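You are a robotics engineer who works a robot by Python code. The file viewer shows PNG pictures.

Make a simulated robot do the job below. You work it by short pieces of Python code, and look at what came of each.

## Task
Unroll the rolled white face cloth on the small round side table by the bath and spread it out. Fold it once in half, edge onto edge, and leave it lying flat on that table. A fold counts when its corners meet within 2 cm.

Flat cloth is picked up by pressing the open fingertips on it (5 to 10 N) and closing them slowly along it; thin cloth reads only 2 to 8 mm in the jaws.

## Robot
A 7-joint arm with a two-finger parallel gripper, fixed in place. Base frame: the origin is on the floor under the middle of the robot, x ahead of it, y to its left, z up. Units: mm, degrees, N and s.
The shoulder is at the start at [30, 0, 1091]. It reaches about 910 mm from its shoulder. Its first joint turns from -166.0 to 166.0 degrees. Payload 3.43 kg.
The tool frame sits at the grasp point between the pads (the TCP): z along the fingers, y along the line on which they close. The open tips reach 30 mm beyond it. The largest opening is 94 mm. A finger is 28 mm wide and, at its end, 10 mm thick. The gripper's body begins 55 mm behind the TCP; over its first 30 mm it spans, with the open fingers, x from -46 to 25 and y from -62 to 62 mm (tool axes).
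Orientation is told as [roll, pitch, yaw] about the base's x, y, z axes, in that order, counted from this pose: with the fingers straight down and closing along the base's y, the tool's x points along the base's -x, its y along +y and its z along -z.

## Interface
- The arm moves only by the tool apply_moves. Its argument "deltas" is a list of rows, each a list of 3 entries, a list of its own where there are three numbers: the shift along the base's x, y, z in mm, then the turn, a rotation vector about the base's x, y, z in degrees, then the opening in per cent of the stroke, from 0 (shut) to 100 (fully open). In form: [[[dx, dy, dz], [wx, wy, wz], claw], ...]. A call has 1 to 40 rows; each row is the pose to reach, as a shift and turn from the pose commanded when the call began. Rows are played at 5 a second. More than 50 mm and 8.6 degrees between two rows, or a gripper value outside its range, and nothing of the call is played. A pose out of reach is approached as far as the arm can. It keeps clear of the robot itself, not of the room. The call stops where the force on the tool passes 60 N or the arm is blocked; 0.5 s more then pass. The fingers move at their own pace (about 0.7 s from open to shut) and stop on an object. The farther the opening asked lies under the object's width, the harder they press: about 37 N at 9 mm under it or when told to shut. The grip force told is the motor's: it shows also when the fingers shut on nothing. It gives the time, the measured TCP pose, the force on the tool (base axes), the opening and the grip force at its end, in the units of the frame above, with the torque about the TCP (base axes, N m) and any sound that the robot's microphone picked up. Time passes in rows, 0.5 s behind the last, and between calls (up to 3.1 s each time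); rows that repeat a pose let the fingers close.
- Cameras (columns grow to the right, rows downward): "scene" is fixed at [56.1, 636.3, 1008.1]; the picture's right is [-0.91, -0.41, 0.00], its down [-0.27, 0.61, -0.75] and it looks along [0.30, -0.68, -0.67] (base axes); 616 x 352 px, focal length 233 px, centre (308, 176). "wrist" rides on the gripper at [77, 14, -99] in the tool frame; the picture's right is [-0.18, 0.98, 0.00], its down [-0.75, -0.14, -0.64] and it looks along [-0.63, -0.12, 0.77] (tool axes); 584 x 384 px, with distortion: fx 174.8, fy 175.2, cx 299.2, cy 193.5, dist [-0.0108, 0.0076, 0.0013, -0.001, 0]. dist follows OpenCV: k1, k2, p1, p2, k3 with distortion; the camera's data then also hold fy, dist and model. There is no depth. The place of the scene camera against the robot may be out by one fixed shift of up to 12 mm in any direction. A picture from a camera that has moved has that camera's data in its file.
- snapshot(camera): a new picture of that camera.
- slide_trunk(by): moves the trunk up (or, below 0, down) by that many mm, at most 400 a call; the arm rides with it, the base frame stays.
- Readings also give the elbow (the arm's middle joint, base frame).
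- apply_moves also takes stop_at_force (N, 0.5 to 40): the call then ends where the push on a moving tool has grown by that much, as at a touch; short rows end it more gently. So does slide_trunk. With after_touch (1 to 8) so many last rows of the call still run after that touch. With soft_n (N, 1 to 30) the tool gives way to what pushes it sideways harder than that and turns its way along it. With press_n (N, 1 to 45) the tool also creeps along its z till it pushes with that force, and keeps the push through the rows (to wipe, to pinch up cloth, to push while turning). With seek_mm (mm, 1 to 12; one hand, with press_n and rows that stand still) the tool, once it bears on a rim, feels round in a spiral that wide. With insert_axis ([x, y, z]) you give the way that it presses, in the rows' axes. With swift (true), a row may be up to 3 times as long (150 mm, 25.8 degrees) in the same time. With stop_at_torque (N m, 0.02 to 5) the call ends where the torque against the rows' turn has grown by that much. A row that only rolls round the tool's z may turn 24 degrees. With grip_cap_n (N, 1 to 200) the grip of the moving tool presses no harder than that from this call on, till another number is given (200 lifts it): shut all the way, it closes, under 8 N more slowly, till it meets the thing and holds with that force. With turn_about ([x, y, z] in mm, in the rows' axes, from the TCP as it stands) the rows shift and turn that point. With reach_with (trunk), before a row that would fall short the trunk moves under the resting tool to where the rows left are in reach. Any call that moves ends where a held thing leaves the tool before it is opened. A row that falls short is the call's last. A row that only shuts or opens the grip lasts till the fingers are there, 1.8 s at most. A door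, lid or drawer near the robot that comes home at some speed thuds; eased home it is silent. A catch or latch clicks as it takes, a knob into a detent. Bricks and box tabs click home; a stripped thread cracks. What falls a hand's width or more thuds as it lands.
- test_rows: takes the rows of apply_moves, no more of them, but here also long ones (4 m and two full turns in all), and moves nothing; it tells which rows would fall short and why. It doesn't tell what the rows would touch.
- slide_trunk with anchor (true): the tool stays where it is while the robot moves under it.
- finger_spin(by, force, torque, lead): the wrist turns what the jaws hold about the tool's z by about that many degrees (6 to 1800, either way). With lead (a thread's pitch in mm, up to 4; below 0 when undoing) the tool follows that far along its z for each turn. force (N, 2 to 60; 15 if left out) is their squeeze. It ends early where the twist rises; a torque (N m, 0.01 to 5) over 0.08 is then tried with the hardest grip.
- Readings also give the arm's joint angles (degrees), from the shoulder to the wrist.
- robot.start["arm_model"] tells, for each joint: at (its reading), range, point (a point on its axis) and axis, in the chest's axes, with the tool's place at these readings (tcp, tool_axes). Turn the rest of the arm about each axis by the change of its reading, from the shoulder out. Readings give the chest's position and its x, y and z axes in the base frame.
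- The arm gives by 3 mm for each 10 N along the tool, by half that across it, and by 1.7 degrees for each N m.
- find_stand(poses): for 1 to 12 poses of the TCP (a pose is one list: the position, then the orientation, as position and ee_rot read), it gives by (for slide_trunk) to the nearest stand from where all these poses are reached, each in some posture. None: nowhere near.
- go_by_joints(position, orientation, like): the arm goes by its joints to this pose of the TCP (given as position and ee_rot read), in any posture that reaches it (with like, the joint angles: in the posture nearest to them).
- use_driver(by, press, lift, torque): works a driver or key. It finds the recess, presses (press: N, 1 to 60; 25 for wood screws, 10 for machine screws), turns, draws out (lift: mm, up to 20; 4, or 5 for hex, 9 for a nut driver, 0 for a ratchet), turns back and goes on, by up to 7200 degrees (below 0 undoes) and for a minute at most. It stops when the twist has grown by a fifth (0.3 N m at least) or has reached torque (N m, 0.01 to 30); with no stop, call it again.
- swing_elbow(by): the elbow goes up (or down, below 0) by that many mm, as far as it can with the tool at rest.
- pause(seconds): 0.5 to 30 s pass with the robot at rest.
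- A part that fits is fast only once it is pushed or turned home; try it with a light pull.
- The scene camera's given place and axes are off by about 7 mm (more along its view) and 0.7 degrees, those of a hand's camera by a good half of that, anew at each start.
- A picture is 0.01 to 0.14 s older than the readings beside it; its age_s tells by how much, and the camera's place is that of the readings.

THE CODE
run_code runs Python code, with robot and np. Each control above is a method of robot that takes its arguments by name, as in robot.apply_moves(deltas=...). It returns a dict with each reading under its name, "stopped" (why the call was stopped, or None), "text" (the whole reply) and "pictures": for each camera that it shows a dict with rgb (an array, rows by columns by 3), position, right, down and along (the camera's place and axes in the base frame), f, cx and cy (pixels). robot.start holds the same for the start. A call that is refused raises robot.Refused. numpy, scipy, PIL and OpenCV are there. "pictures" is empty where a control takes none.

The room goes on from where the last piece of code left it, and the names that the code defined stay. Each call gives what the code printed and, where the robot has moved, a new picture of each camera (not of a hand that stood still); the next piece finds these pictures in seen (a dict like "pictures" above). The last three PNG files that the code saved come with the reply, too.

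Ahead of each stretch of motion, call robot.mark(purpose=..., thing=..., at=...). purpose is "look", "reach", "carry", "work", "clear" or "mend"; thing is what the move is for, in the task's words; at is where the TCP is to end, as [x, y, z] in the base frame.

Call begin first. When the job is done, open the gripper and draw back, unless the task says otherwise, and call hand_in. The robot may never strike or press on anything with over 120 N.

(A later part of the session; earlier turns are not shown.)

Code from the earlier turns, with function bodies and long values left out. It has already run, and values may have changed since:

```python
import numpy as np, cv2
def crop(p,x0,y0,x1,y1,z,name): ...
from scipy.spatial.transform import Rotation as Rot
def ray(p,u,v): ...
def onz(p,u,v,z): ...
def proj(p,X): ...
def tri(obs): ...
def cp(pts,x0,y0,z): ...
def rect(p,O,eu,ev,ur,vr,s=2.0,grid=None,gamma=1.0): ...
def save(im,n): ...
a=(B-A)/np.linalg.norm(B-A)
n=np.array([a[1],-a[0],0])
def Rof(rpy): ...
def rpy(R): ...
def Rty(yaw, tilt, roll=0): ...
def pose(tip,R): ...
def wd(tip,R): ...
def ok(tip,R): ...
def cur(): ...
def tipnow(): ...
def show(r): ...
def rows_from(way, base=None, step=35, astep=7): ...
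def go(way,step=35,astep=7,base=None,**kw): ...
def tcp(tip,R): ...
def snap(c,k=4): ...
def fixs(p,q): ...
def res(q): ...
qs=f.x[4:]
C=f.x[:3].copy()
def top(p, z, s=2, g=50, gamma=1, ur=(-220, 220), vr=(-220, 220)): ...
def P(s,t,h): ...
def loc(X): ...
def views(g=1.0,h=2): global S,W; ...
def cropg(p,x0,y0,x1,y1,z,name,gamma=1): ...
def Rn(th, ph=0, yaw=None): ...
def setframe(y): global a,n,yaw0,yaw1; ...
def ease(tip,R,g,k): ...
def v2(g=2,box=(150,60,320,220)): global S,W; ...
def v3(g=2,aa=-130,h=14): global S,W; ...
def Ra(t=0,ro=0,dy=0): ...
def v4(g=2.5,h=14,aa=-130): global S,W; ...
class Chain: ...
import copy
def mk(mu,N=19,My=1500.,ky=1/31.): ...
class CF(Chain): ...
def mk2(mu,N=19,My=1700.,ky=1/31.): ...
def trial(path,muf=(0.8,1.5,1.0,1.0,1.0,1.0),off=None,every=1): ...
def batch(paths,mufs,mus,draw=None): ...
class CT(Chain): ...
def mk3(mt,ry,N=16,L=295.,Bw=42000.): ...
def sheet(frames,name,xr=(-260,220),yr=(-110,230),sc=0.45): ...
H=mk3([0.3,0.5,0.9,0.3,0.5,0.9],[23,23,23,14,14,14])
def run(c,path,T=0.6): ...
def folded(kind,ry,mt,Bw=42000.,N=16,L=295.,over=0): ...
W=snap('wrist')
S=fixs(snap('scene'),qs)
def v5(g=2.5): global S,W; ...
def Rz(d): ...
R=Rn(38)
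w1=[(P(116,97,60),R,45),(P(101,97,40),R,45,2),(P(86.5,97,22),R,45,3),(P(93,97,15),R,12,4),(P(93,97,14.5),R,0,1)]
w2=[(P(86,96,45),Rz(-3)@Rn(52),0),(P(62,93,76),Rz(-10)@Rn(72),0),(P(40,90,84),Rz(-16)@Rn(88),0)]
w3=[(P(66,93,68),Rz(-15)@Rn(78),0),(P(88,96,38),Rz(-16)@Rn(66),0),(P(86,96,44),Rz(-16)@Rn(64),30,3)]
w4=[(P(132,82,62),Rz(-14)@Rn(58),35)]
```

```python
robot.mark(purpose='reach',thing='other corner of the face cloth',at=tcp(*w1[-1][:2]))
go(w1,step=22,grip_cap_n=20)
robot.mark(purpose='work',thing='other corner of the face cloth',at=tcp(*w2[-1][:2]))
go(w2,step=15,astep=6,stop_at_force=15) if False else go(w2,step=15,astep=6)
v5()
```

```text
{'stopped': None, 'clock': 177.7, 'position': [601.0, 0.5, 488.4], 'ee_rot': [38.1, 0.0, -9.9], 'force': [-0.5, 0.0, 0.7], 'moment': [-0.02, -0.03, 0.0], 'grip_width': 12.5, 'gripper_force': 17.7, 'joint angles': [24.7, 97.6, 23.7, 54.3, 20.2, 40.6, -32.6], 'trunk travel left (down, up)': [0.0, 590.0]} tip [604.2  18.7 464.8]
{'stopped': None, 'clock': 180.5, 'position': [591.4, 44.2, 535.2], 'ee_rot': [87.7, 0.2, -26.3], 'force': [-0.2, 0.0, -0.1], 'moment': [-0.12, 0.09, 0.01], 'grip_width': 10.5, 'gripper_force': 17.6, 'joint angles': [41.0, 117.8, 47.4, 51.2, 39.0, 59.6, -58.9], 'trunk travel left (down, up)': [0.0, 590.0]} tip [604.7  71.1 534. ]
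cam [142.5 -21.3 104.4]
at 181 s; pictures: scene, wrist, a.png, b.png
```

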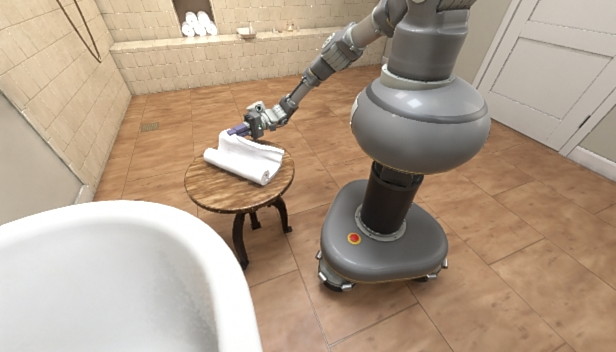

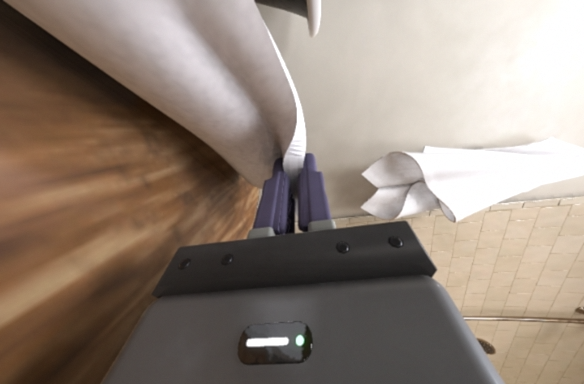

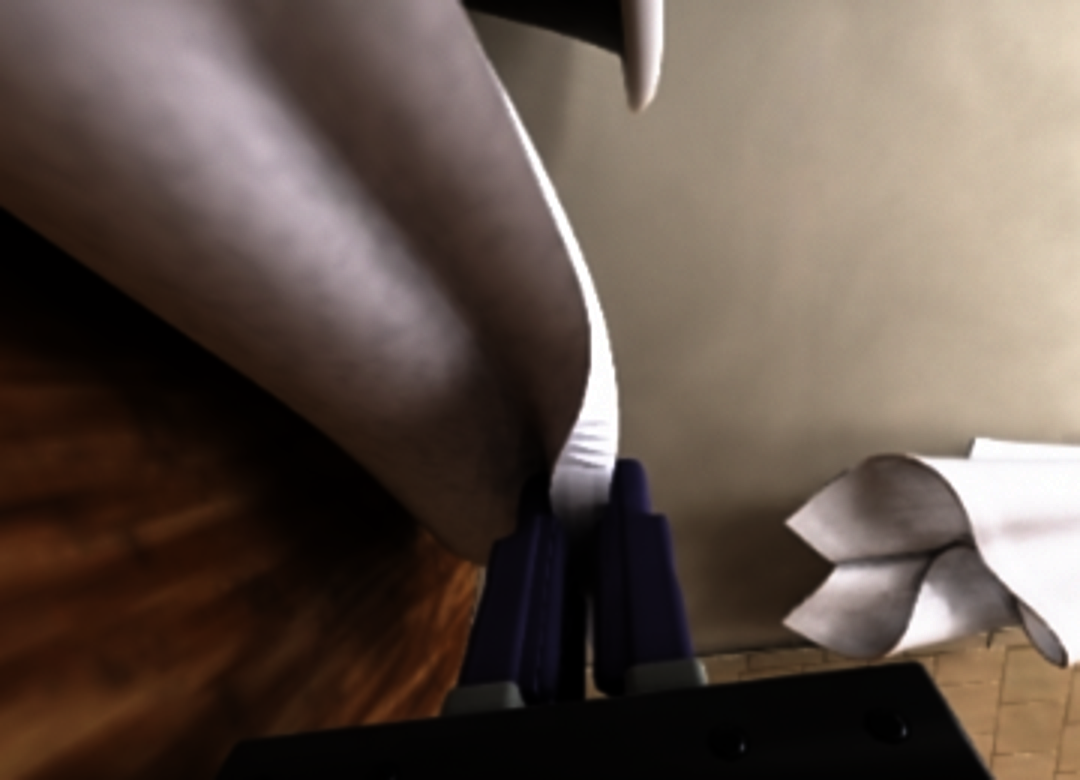

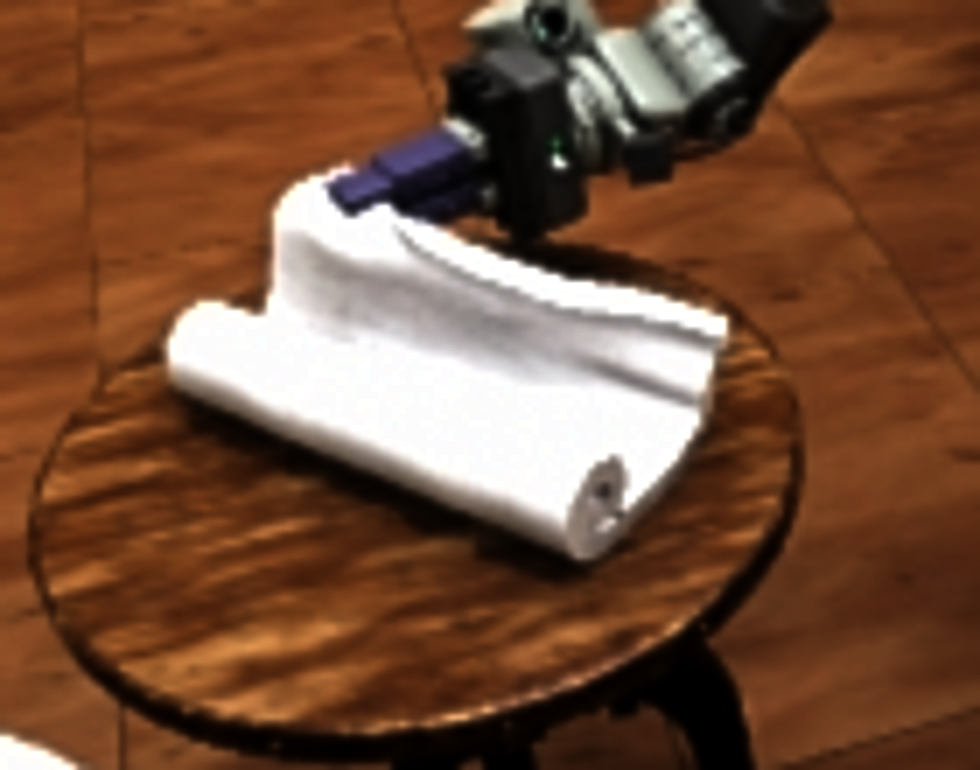

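```python
robot.mark(purpose='work',thing='other corner of the face cloth',at=tcp(*w3[-1][:2]))
go(w3,step=15,astep=6)
robot.mark(purpose='reach',thing='free edge of the face cloth',at=tcp(P(160,0,55),Rn(55)))
go(w4+[(P(150,45,66),Rz(-6)@Rn(56),40),(P(160,0,55),Rz(3)@Rn(55),45)],step=25,astep=7)
v5()
save(rect(W,P(0,0,18),n,a,(-60,200),(-120,160),3.5,10,3),'c.png')
```

```text
{'stopped': None, 'clock': 183.3, 'position': [591.7, 2.1, 505.2], 'ee_rot': [64.0, 0.0, -26.0], 'force': [0.3, -0.3, 0.0], 'moment': [0.01, 0.0, -0.01], 'grip_width': 28.8, 'gripper_force': 0.0, 'joint angles': [39.4, 105.6, 35.2, 59.8, 40.2, 43.0, -54.0], 'trunk travel left (down, up)': [0.0, 590.0]} tip [603.5  26.3 492. ]
{'stopped': None, 'clock': 185.5, 'position': [493.5, -54.9, 521.0], 'ee_rot': [55.2, 0.0, -7.0], 'force': [0.4, -0.9, 0.2], 'moment': [0.02, -0.02, 0.02], 'grip_width': 42.7, 'gripper_force': 0.0, 'joint angles': [43.3, 94.1, 24.0, 73.0, 28.4, 49.1, -56.7], 'trunk travel left (down, up)': [0.0, 590.0]} tip [496.5 -30.4 503.9]
cam [261.8 -73.3 141.1]
at 186 s; pictures: scene, wrist, a.png, b.png, c.png
```

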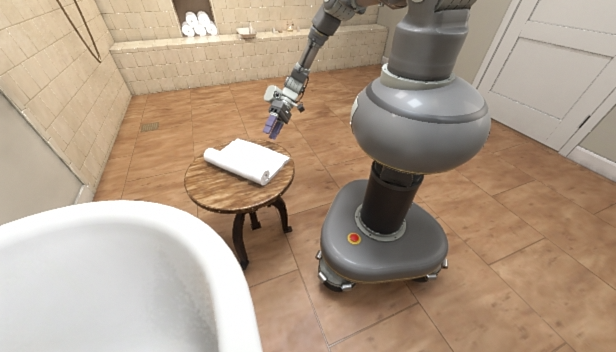

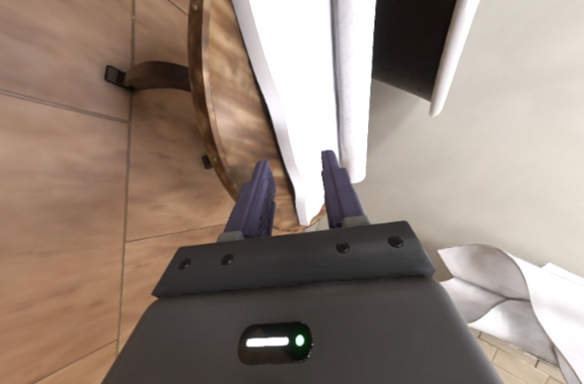

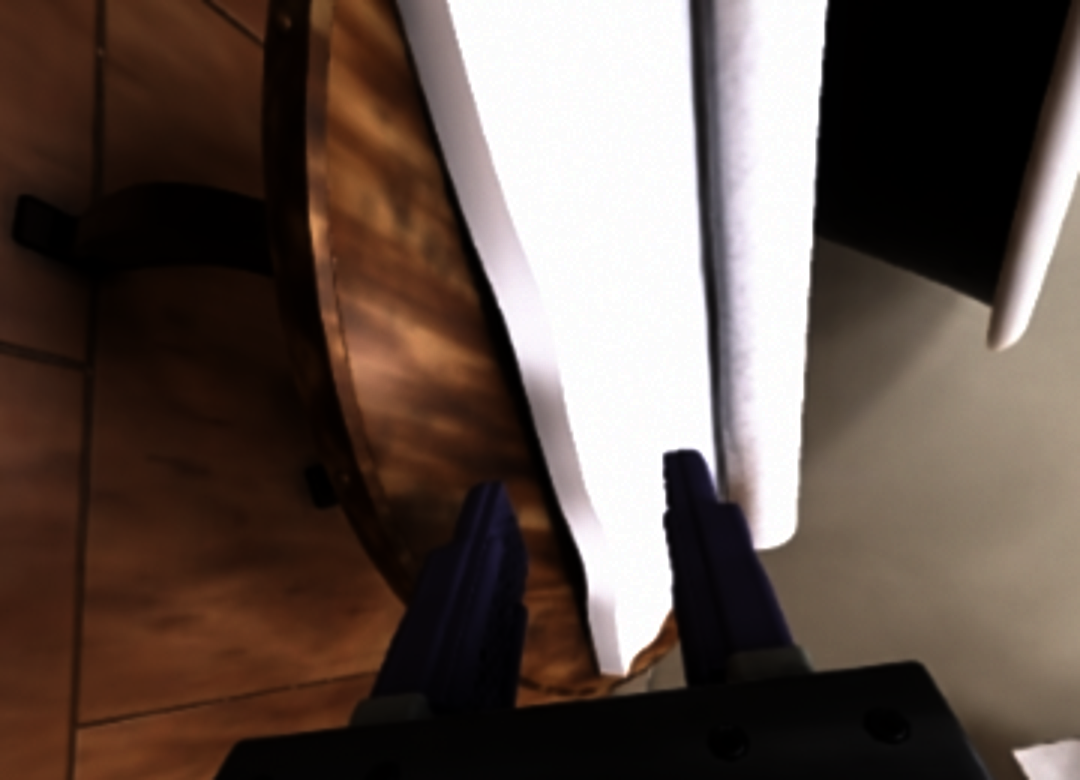

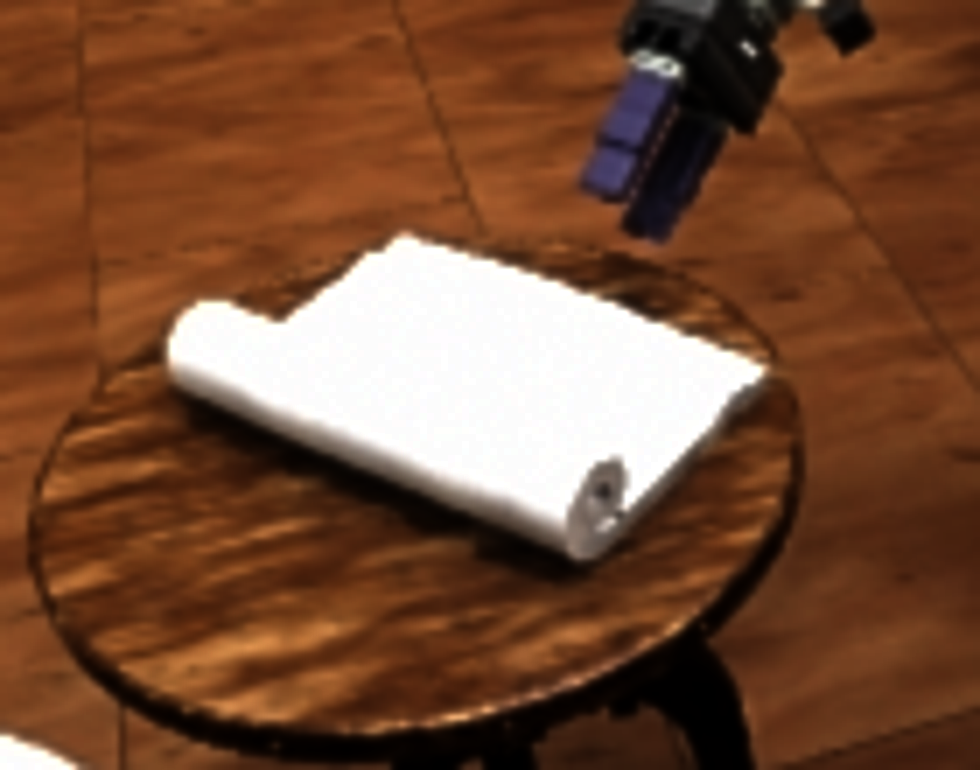

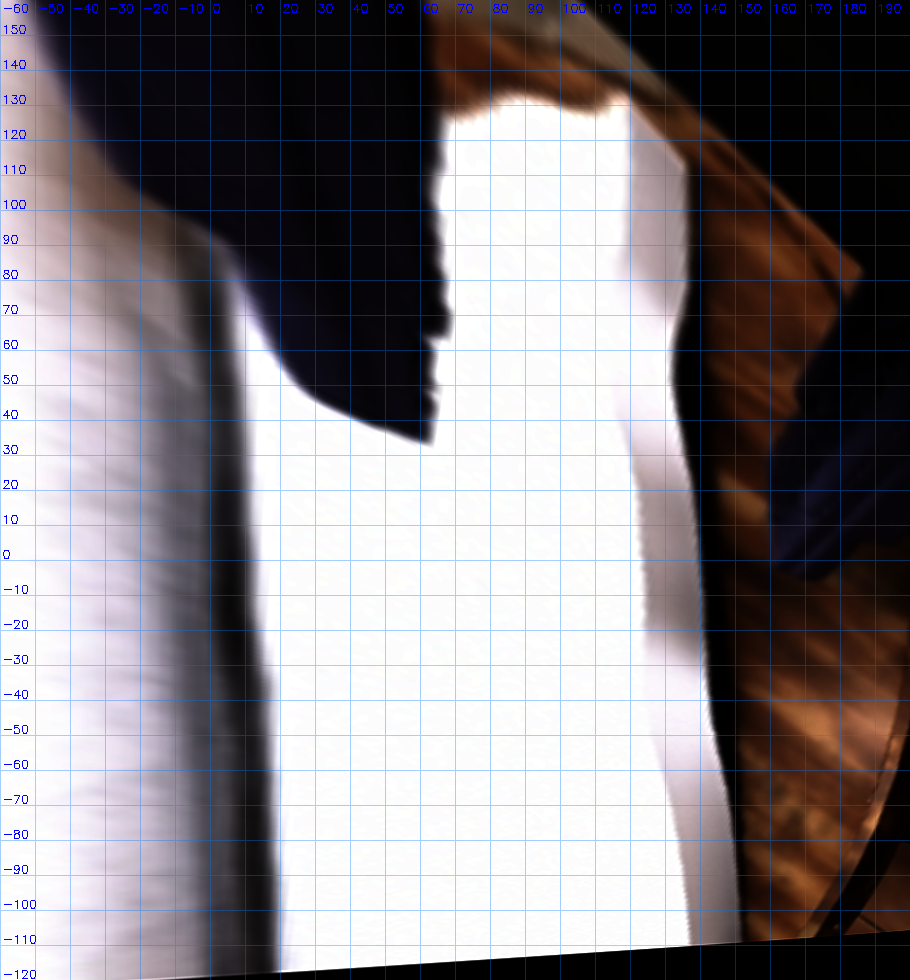

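```python
S=fixs(snap('scene',8),qs)
def edgeprof(p,t,h,rng=(90,170),ch=2):
    ss=np.arange(*rng,0.5);uv=proj(p,[P(s_,t,h) for s_ in ss]).astype(np.float32)
    v=cv2.remap(p['rgb'][...,ch].astype(np.float32),uv[None,:,0],uv[None,:,1],cv2.INTER_LINEAR)[0];return ss,v
for t in (-100,-70,-45,-20,0,20,45,70,100):
    out=[]
    for h in (14,20,26):
        ss,v=edgeprof(S,t,h);i=np.where(v>175)[0].max();out.append(ss[i])
    ss,v=edgeprof(W,t,20);iT=np.where(v>250)[0];iB=np.where(v>120)[0]
    print(t,'scene top edge at h14,20,26',out,'wrist h20: top',ss[iT.max()] if len(iT) else None,'bottom',ss[iB.max()] if len(iB) else None)
print(loc(S['position']))
cropg(W,230,40,330,240,5,'a.png',1)
```

```text
-100 scene top edge at h14,20,26 [np.float64(140.0), np.float64(134.0), np.float64(126.5)] wrist h20: top 137.0 bottom 153.0
-70 scene top edge at h14,20,26 [np.float64(138.5), np.float64(130.0), np.float64(124.5)] wrist h20: top 133.0 bottom 169.5
-45 scene top edge at h14,20,26 [np.float64(137.5), np.float64(129.0), np.float64(123.5)] wrist h20: top 143.5 bottom 169.5
-20 scene top edge at h14,20,26 [np.float64(136.0), np.float64(130.5), np.float64(124.5)] wrist h20: top 125.0 bottom 143.0
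0 scene top edge at h14,20,26 [np.float64(135.5), np.float64(130.0), np.float64(121.5)] wrist h20: top 124.0 bottom 165.0
20 scene top edge at h14,20,26 [np.float64(133.5), np.float64(128.5), np.float64(121.0)] wrist h20: top 122.5 bottom 140.0
45 scene top edge at h14,20,26 [np.float64(132.5), np.float64(124.5), np.float64(118.5)] wrist h20: top 133.0 bottom 135.5
70 scene top edge at h14,20,26 [np.float64(128.5), np.float64(122.5), np.float64(114.5)] wrist h20: top 126.5 bottom 138.0
100 scene top edge at h14,20,26 [np.float64(123.0), np.float64(117.0), np.float64(109.0)] wrist h20: top 120.0 bottom 139.0
[-415.2 -558.6  564.9]
at 186 s; pictures: a.png
```

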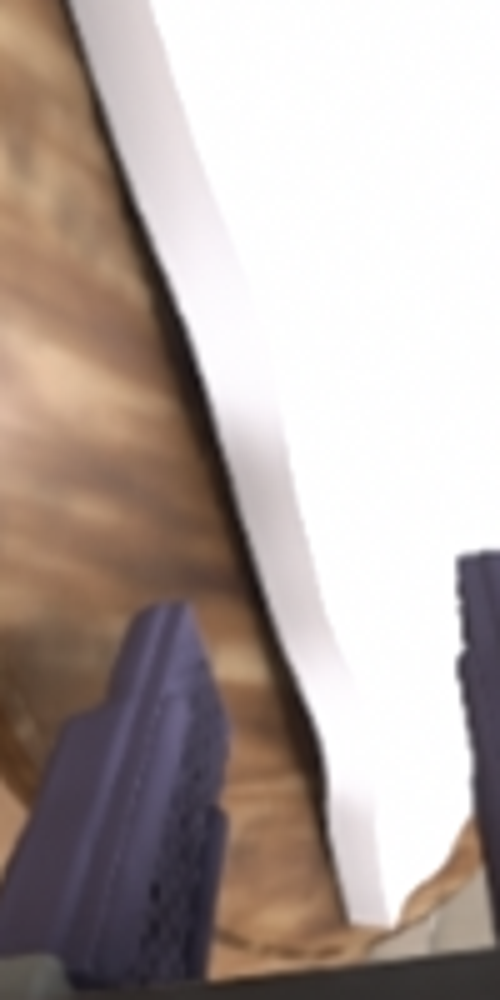

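```python
def fromL(s_,t,h,th,w,dz=4):
    R=Rz(dz)@Rn(th);return (P(s_,t,h)+R[:,1]*w/2,R,w/0.94)
robot.mark(purpose='reach',thing='free edge of the face cloth',at=tcp(*fromL(95,3,15,60,40)[:2]))
go([fromL(143,4,13,50,40)],step=15)
rows=[[[0,0,-1.5*i],[0,0,0],40/0.94] for i in range(1,9)]
show(robot.apply_moves(deltas=rows,stop_at_force=2.5))
Lh=loc(tipnow()-cur()[1][:,1]*20);print('L at touch',Lh)
```

```text
{'stopped': None, 'clock': 187.4, 'position': [500.6, -23.1, 496.5], 'ee_rot': [49.9, -0.1, -5.7], 'force': [0.5, 1.0, -0.1], 'moment': [0.0, -0.06, -0.03], 'grip_width': 43.6, 'gripper_force': 0.1, 'joint angles': [38.1, 95.1, 23.6, 72.9, 28.5, 42.3, -55.2], 'trunk travel left (down, up)': [0.0, 590.0]} tip [ 5.029e+02 -3.000e-01  4.772e+02]
{'stopped': "stopped in row 4: the force on the tool changed by as much as was asked; the commanded pose now lies on the row's line, as far along as the tool got", 'clock': 188.8, 'position': [500.7, -23.8, 493.7], 'ee_rot': [49.9, -0.1, -5.7], 'force': [-0.2, 0.9, 1.3], 'moment': [0.01, 0.0, 0.0], 'grip_width': 40.1, 'gripper_force': 0.0, 'joint angles': [37.9, 95.7, 23.5, 71.9, 28.4, 42.7, -55.0], 'trunk travel left (down, up)': [0.0, 590.0]} tip [503.   -1.  474.4]
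["stopped in row 4: the force on the tool changed by as much as was asked; the commanded pose now lies on the row's line, as far along as the tool got"]
L at touch [142.7   2.5  10.1]
at 189 s; pictures: scene, wrist
```

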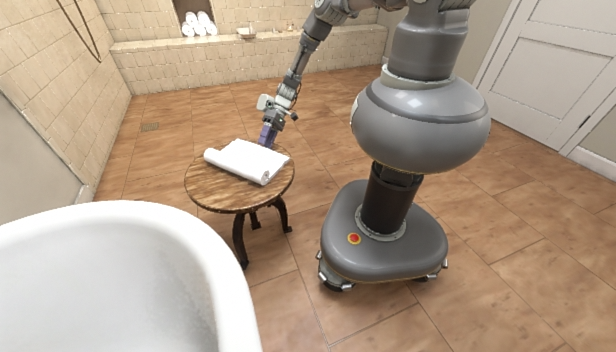

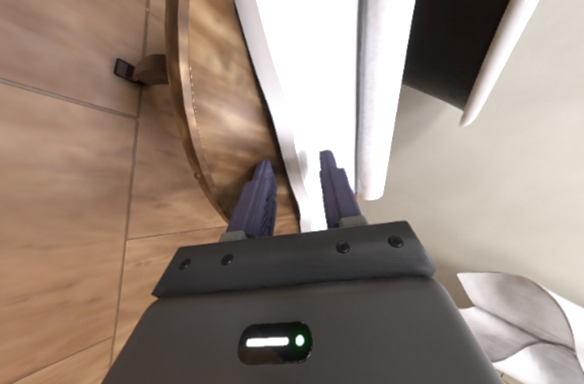

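```python
pts=[(133,3,10.6,50),(127,3,10.6,50),(123,3,13,51),(120,3,19,54),(117,3,27,58),(114,3,30,60)]
go([fromL(s_,t,h,th,40)+(2,) for s_,t,h,th in pts],step=15)
v5(2.0);cropg(W,220,90,380,240,7,'a.png',2.5)
```

```text
{'stopped': None, 'clock': 191.6, 'position': [507.4, -2.4, 512.8], 'ee_rot': [59.8, 0.3, -6.2], 'force': [0.6, -0.2, 0.3], 'moment': [-0.01, -0.01, -0.01], 'grip_width': 40.3, 'gripper_force': 0.0, 'joint angles': [39.6, 98.7, 27.4, 69.0, 29.4, 50.2, -55.9], 'trunk travel left (down, up)': [0.0, 590.0]} tip [510.1  23.4 497.7]
cam [212.6 -66.6 125.6]
at 192 s; pictures: scene, wrist, b.png, a.png
```

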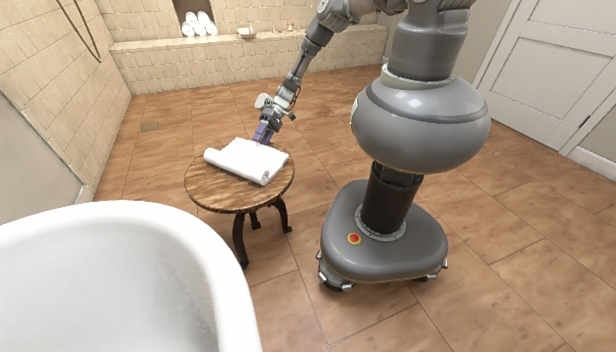

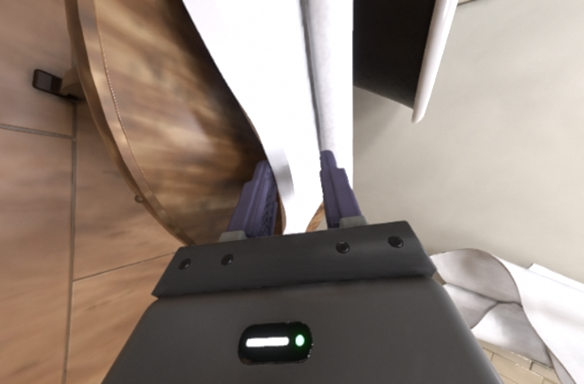

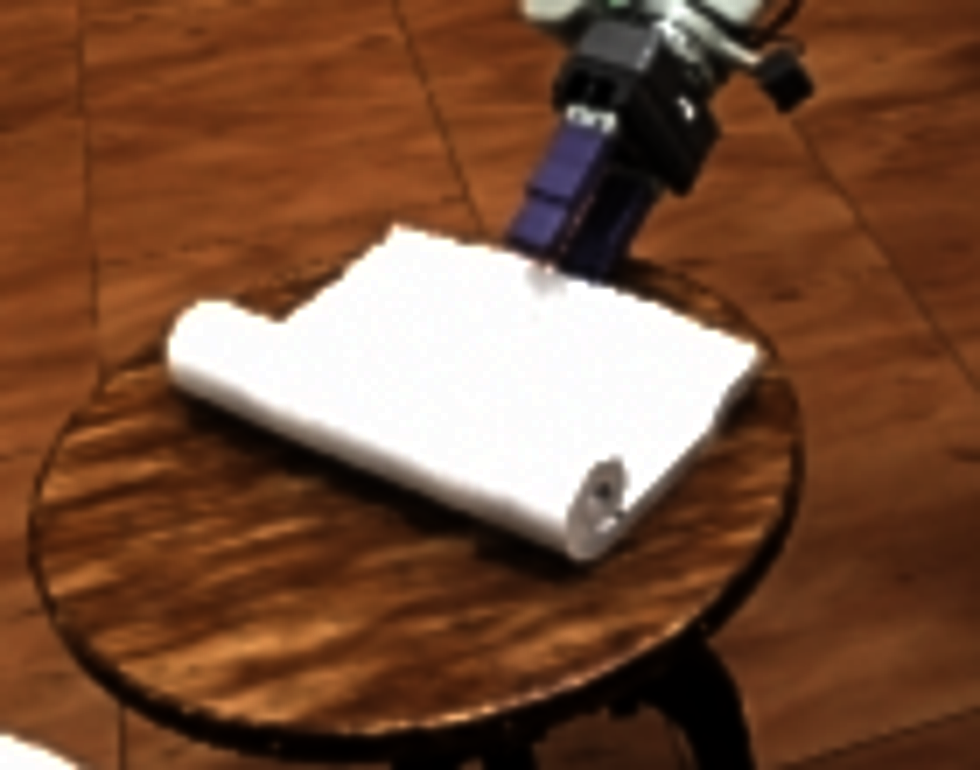

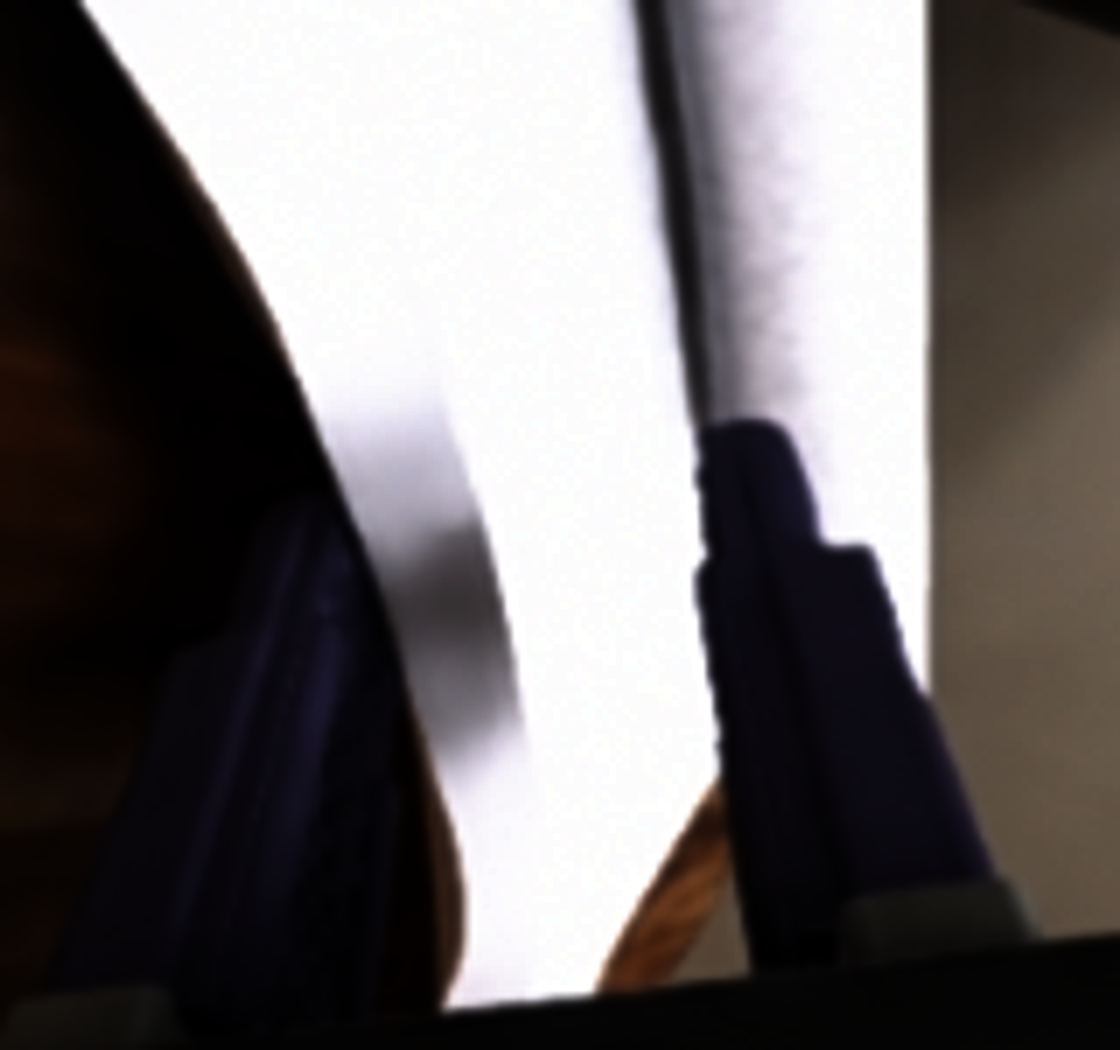

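```python
go([fromL(s_,t,h,th,40)+(2,) for s_,t,h,th in [(106,2.5,24,60),(97,2,18.5,60),(88,1.5,14.5,60)]],step=15)
W=snap('wrist');cropg(W,220,90,380,240,7,'c.png',2.5)
tp,R,_=fromL(88,1.5,14.5,60,11)
go([(tp,R,12,4),(tp,R,0,2)],step=15,grip_cap_n=20)
v5(2.0);cropg(W,220,90,380,240,7,'a.png',2.5)
```

```text
{'stopped': None, 'clock': 193.3, 'position': [509.1, 24.3, 492.6], 'ee_rot': [60.2, -0.1, -6.1], 'force': [-0.7, 0.1, 0.0], 'moment': [0.0, -0.02, 0.0], 'grip_width': 40.3, 'gripper_force': 0.1, 'joint angles': [37.6, 101.7, 28.7, 67.5, 29.9, 48.2, -56.7], 'trunk travel left (down, up)': [0.0, 590.0]} tip [511.9  50.2 477.7]
{'stopped': None, 'clock': 196.0, 'position': [507.3, 17.0, 485.1], 'ee_rot': [60.3, 0.0, -5.8], 'force': [-0.3, 0.0, -0.2], 'moment': [0.02, 0.01, -0.03], 'grip_width': 14.2, 'gripper_force': 20.8, 'joint angles': [37.5, 103.3, 28.0, 64.6, 29.3, 50.2, -56.7], 'trunk travel left (down, up)': [0.0, 590.0]} tip [509.9  42.9 470.2]
['mean force: [0.01, -0.01, 0.23]']
cam [195.8 -70.3  97.7]
at 199 s; pictures: scene, wrist, c.png, b.png, a.png
```

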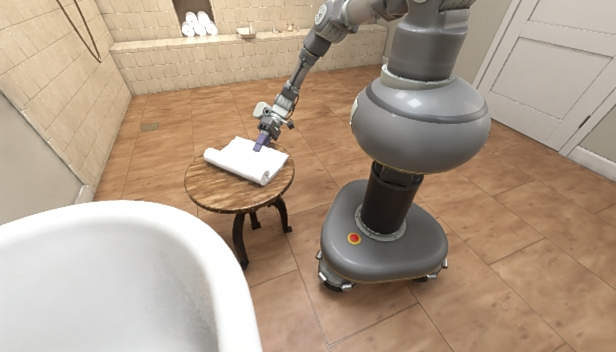

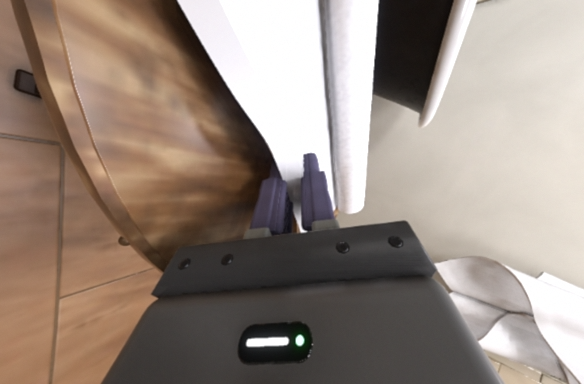

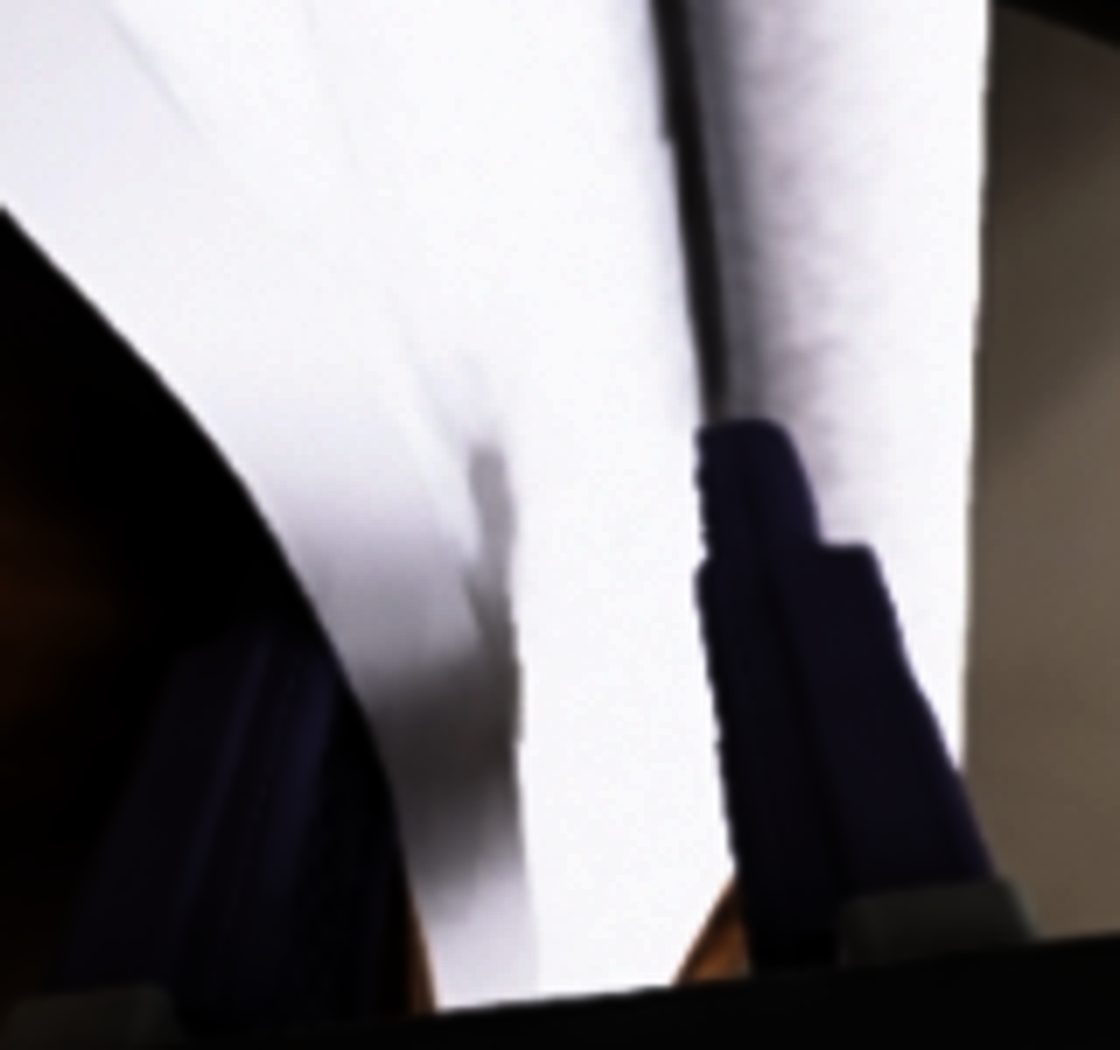

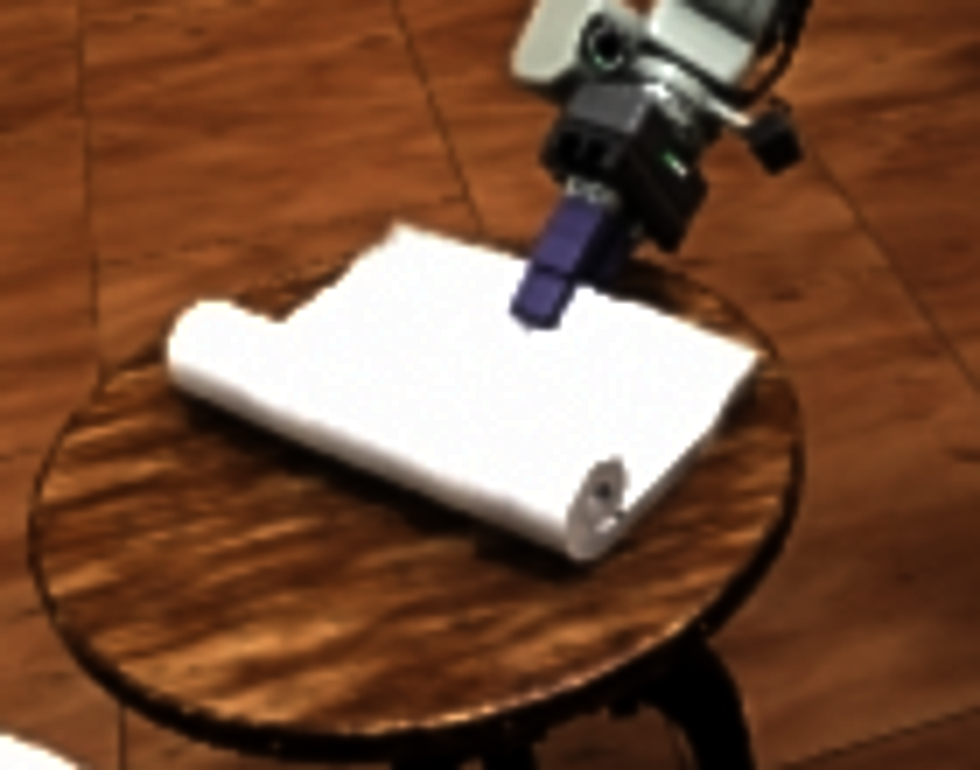

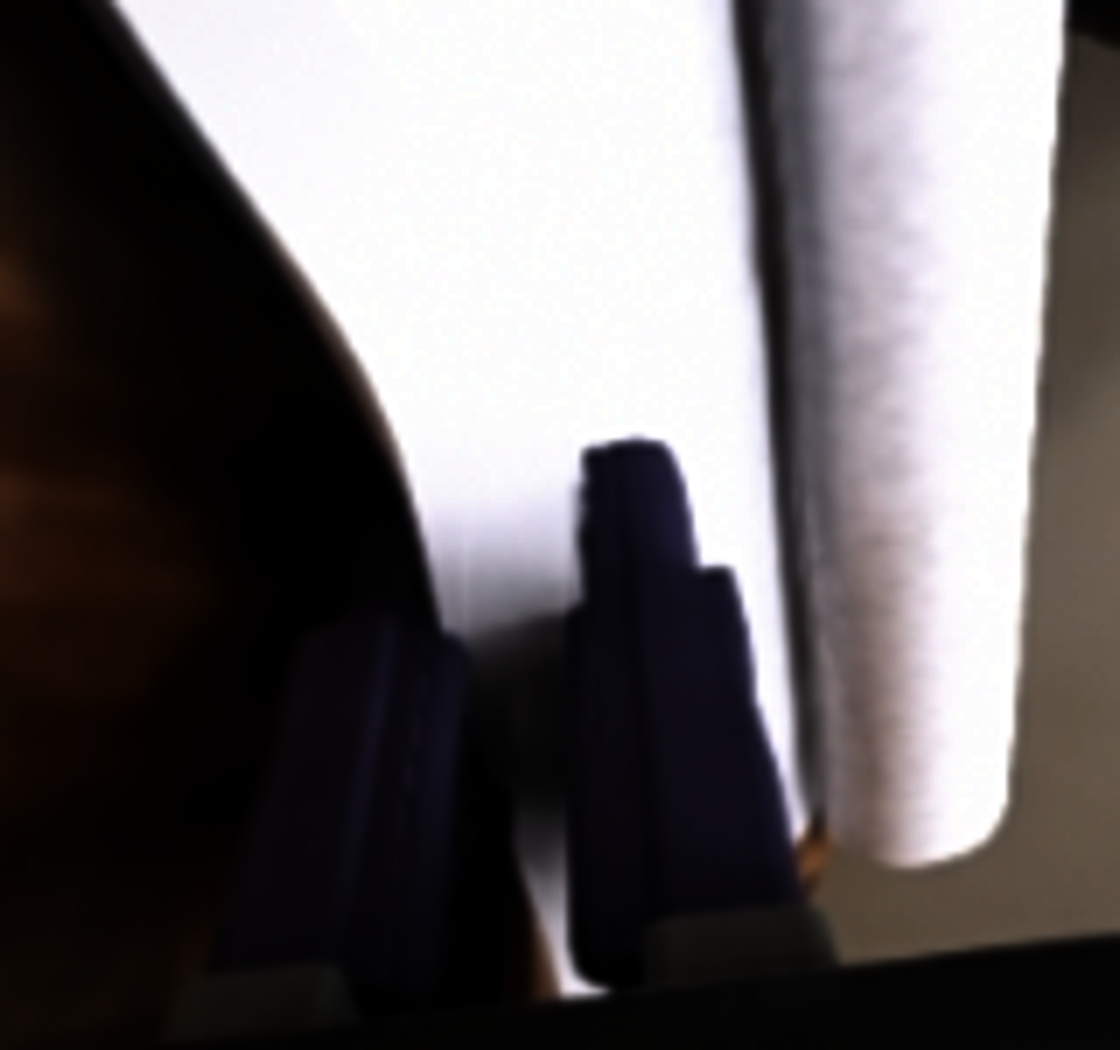

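```python
way=[(P(95,2,80),Rz(3)@Rn(52),0),(P(120,1,165),Rz(2)@Rn(38),0),(P(165,0,250),Rn(20),0),(P(205,0,268),Rn(10),0),(P(240,0,250),Rn(3),0),(P(250,0,205),Rn(0),0)]
drag=[(P(235,0,178),Rn(-5),0),(P(190,0,160),Rn(-12),0),(P(120,0,120),Rn(-20),0),(P(60,0,85),Rn(-25),0),(P(20,0,72),Rn(-25),0),(P(-60,0,65),Rn(-15),0),(P(-118,0,45),Rn(-4),0)]
print([round(wd(w[0],w[1])) for w in way+drag]);print(robot.test_rows(deltas=rows_from(way+drag,step=45,astep=8))['text'])
robot.mark(purpose='carry',thing='white face cloth',at=tcp(*way[-1][:2]))
go(way,step=14,astep=6)
def v6(g=2.5,box=(180,60,340,220)):
    global W,S
    W=snap('wrist',2);S=fixs(snap('scene',2),qs);print('cam',loc(W['position']))
    cropg(W,60,0,520,280,2,'a.png',g);cropg(S,*box,6,'b.png',2.5)
v6()
```

```text
[576, 511, 471, 468, 470, 477, 482, 494, 534, 581, 605, 623, 636]
every row is in reach
{'stopped': None, 'clock': 209.2, 'position': [479.2, -119.7, 683.2], 'ee_rot': [0.0, -0.1, -10.1], 'force': [-0.3, -0.3, -1.3], 'moment': [0.01, -0.01, -0.01], 'grip_width': 14.2, 'gripper_force': 19.7, 'joint angles': [9.0, 51.7, -7.3, 107.3, 15.5, 21.7, -17.9], 'trunk travel left (down, up)': [0.0, 590.0]} tip [ 479.3 -119.7  653.2]
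cam [235.  -78.4 334.9]
at 211 s; pictures: scene, wrist, a.png, b.png
```

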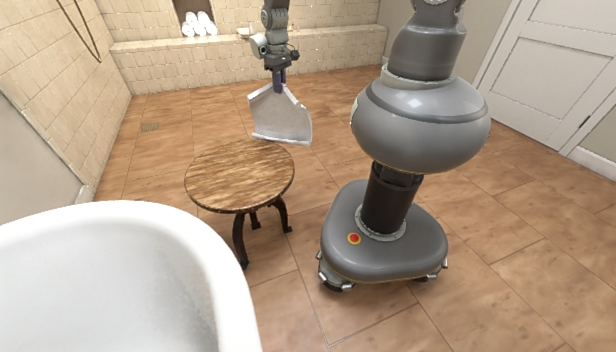

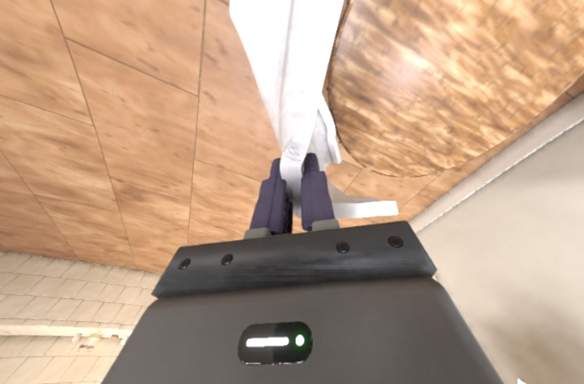

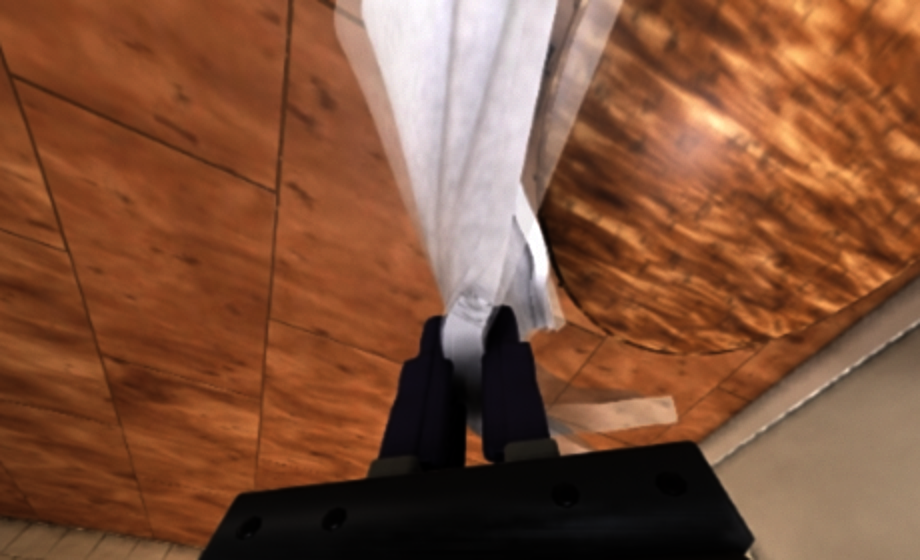

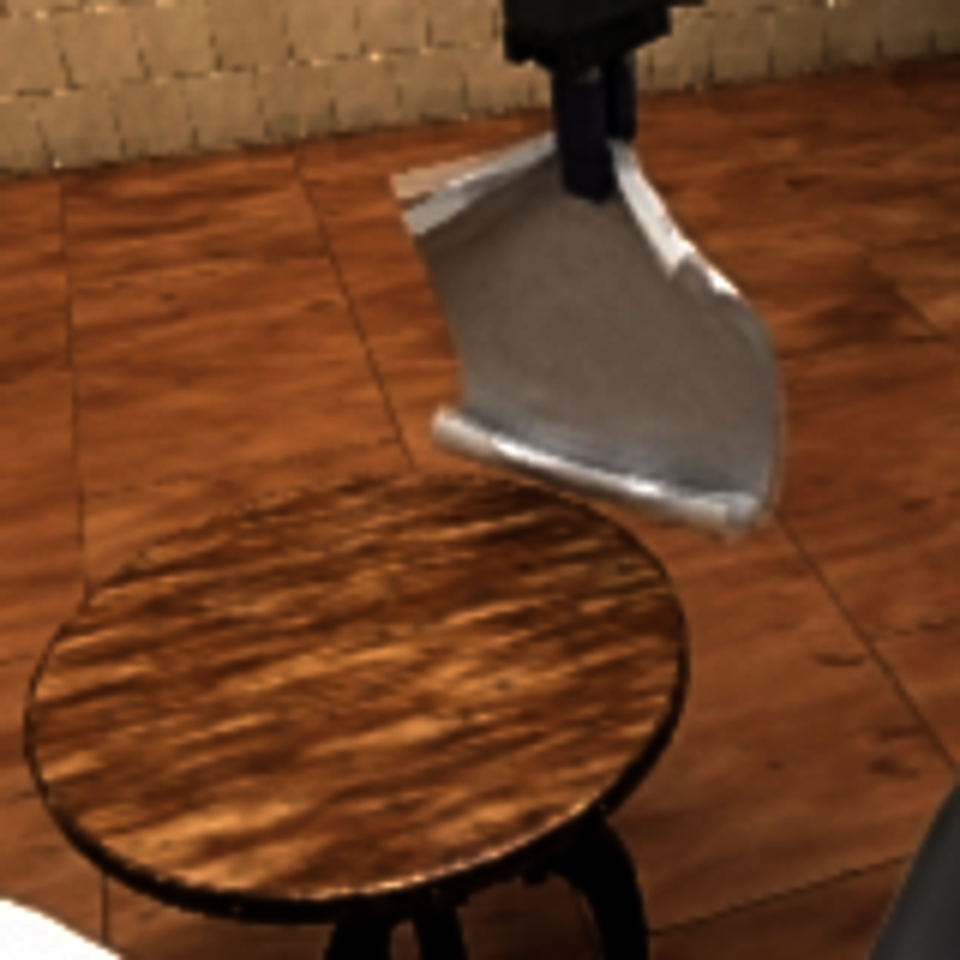

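```python
for hh in (95,125):
    c=copy.deepcopy(H)
    run(c,[(-190,160,-100),(-120,130,-110),(-60,hh,-110),(0,hh,-110),(40,hh-5,-110),(70,hh-20,-105),(100,55,-100),(120,20,-95)],0.7);c.rest(0.5)
    print(hh,c.x[:,-3:].round().tolist())
```

```text
95 [[[-114.0, 14.0], [-133.0, 21.0], [-146.0, 6.0]], [[-115.0, 12.0], [-134.0, 18.0], [-149.0, 6.0]], [[-116.0, 9.0], [-135.0, 15.0], [-153.0, 6.0]], [[-112.0, 26.0], [-116.0, 6.0], [-97.0, 7.0]], [[-113.0, 24.0], [-133.0, 24.0], [-141.0, 6.0]], [[-116.0, 19.0], [-136.0, 21.0], [-148.0, 6.0]]]
125 [[[-114.0, 15.0], [-133.0, 22.0], [-145.0, 6.0]], [[-115.0, 12.0], [-134.0, 19.0], [-149.0, 6.0]], [[-116.0, 11.0], [-135.0, 16.0], [-152.0, 6.0]], [[-112.0, 26.0], [-116.0, 6.0], [-97.0, 7.0]], [[-113.0, 25.0], [-133.0, 24.0], [-141.0, 6.0]], [[-116.0, 20.0], [-135.0, 21.0], [-148.0, 6.0]]]
at 211 s; pictures: none, as the robot has not moved
```

```python
way=[(P(243,0,180),Rn(0),0),(P(222,0,166),Rn(0),0),(P(185,0,155),Rn(0),0),(P(120,0,135),Rn(0),0),(P(60,0,122),Rn(0),0),(P(20,0,118),Rn(0),0)]
robot.mark(purpose='work',thing='white face cloth',at=tcp(*way[-1][:2]))
go(way,step=11,astep=6)
v6(box=(180,80,320,220))
```

```text
{'stopped': None, 'clock': 217.3, 'position': [522.0, 109.4, 598.3], 'ee_rot': [-0.2, -0.1, -9.9], 'force': [0.3, -0.8, 0.6], 'moment': [-0.01, 0.02, -0.01], 'grip_width': 14.2, 'gripper_force': 19.7, 'joint angles': [-19.4, 66.7, -9.2, 92.8, 22.4, 22.3, 4.8], 'trunk travel left (down, up)': [0.0, 590.0]} tip [522.  109.3 568.3]
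cam [  3.8 -77.1 247.4]
at 219 s; pictures: scene, wrist, a.png, b.png
```

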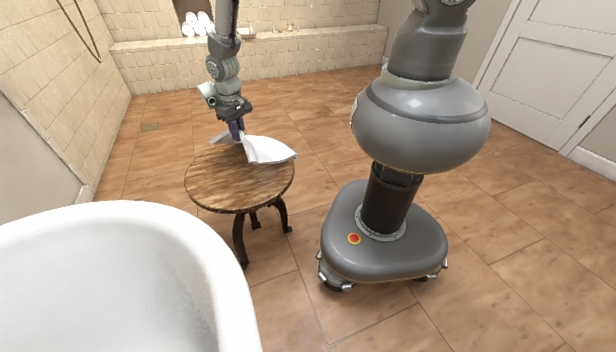

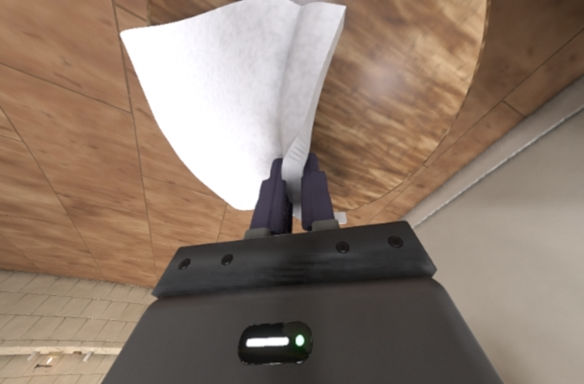

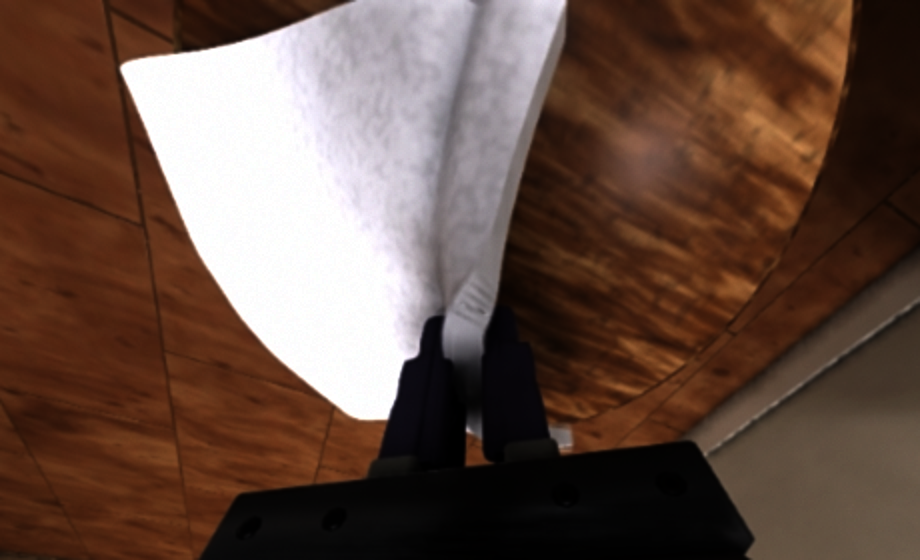

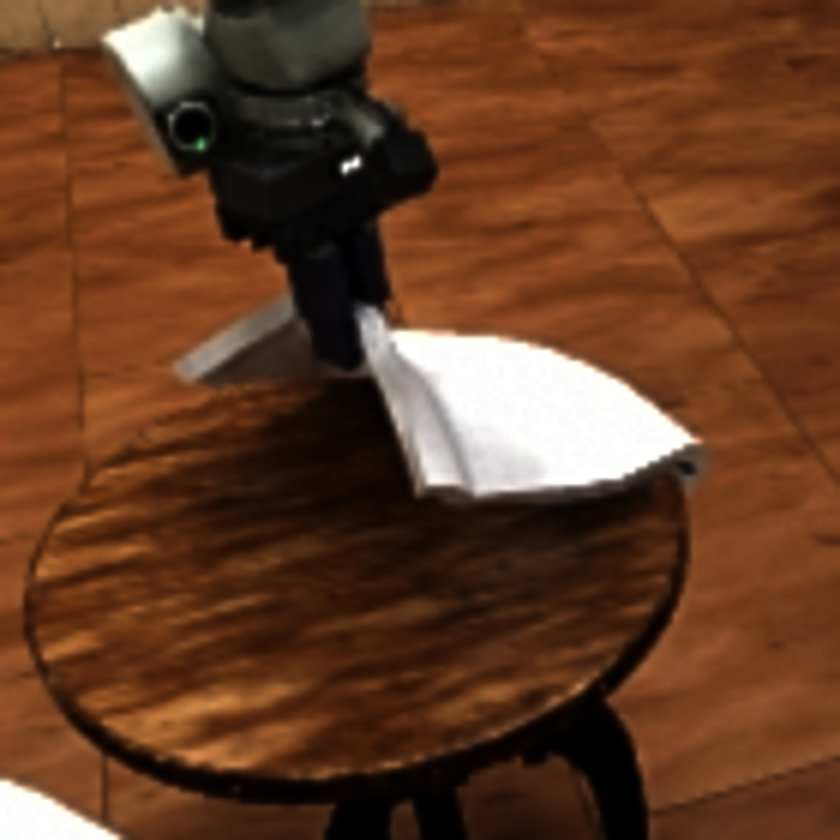

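```python
way=[(P(-10,0,100),Rn(0),0),(P(-40,0,80),Rn(0),0),(P(-62,0,66),Rn(0),0)]
robot.mark(purpose='work',thing='white face cloth',at=tcp(*way[-1][:2]))
go(way,step=8,astep=6)
def v7(g=2.5):
    global W,S
    W=snap('wrist');S=fixs(snap('scene'),qs);print('cam',loc(W['position']))
    cropg(W,0,0,480,280,2,'a.png',g);cropg(S,180,110,320,215,7,'b.png',2.5)
    save(rect(S,P(0,-130,0),n,[0,0,1],(-190,230),(-50,110),3,25,2),'c.png')
v7()
```

```text
{'stopped': None, 'clock': 222.5, 'position': [535.2, 186.6, 545.2], 'ee_rot': [-0.2, -0.1, -9.9], 'force': [0.4, -0.4, 0.0], 'moment': [-0.02, 0.04, 0.01], 'grip_width': 14.2, 'gripper_force': 20.1, 'joint angles': [-28.3, 77.4, -11.8, 78.5, 25.8, 26.7, 12.3], 'trunk travel left (down, up)': [0.0, 590.0]} tip [535.2 186.5 515.2]
cam [-76.5 -79.2 194.4]
at 226 s; pictures: scene, wrist, a.png, b.png, c.png
```

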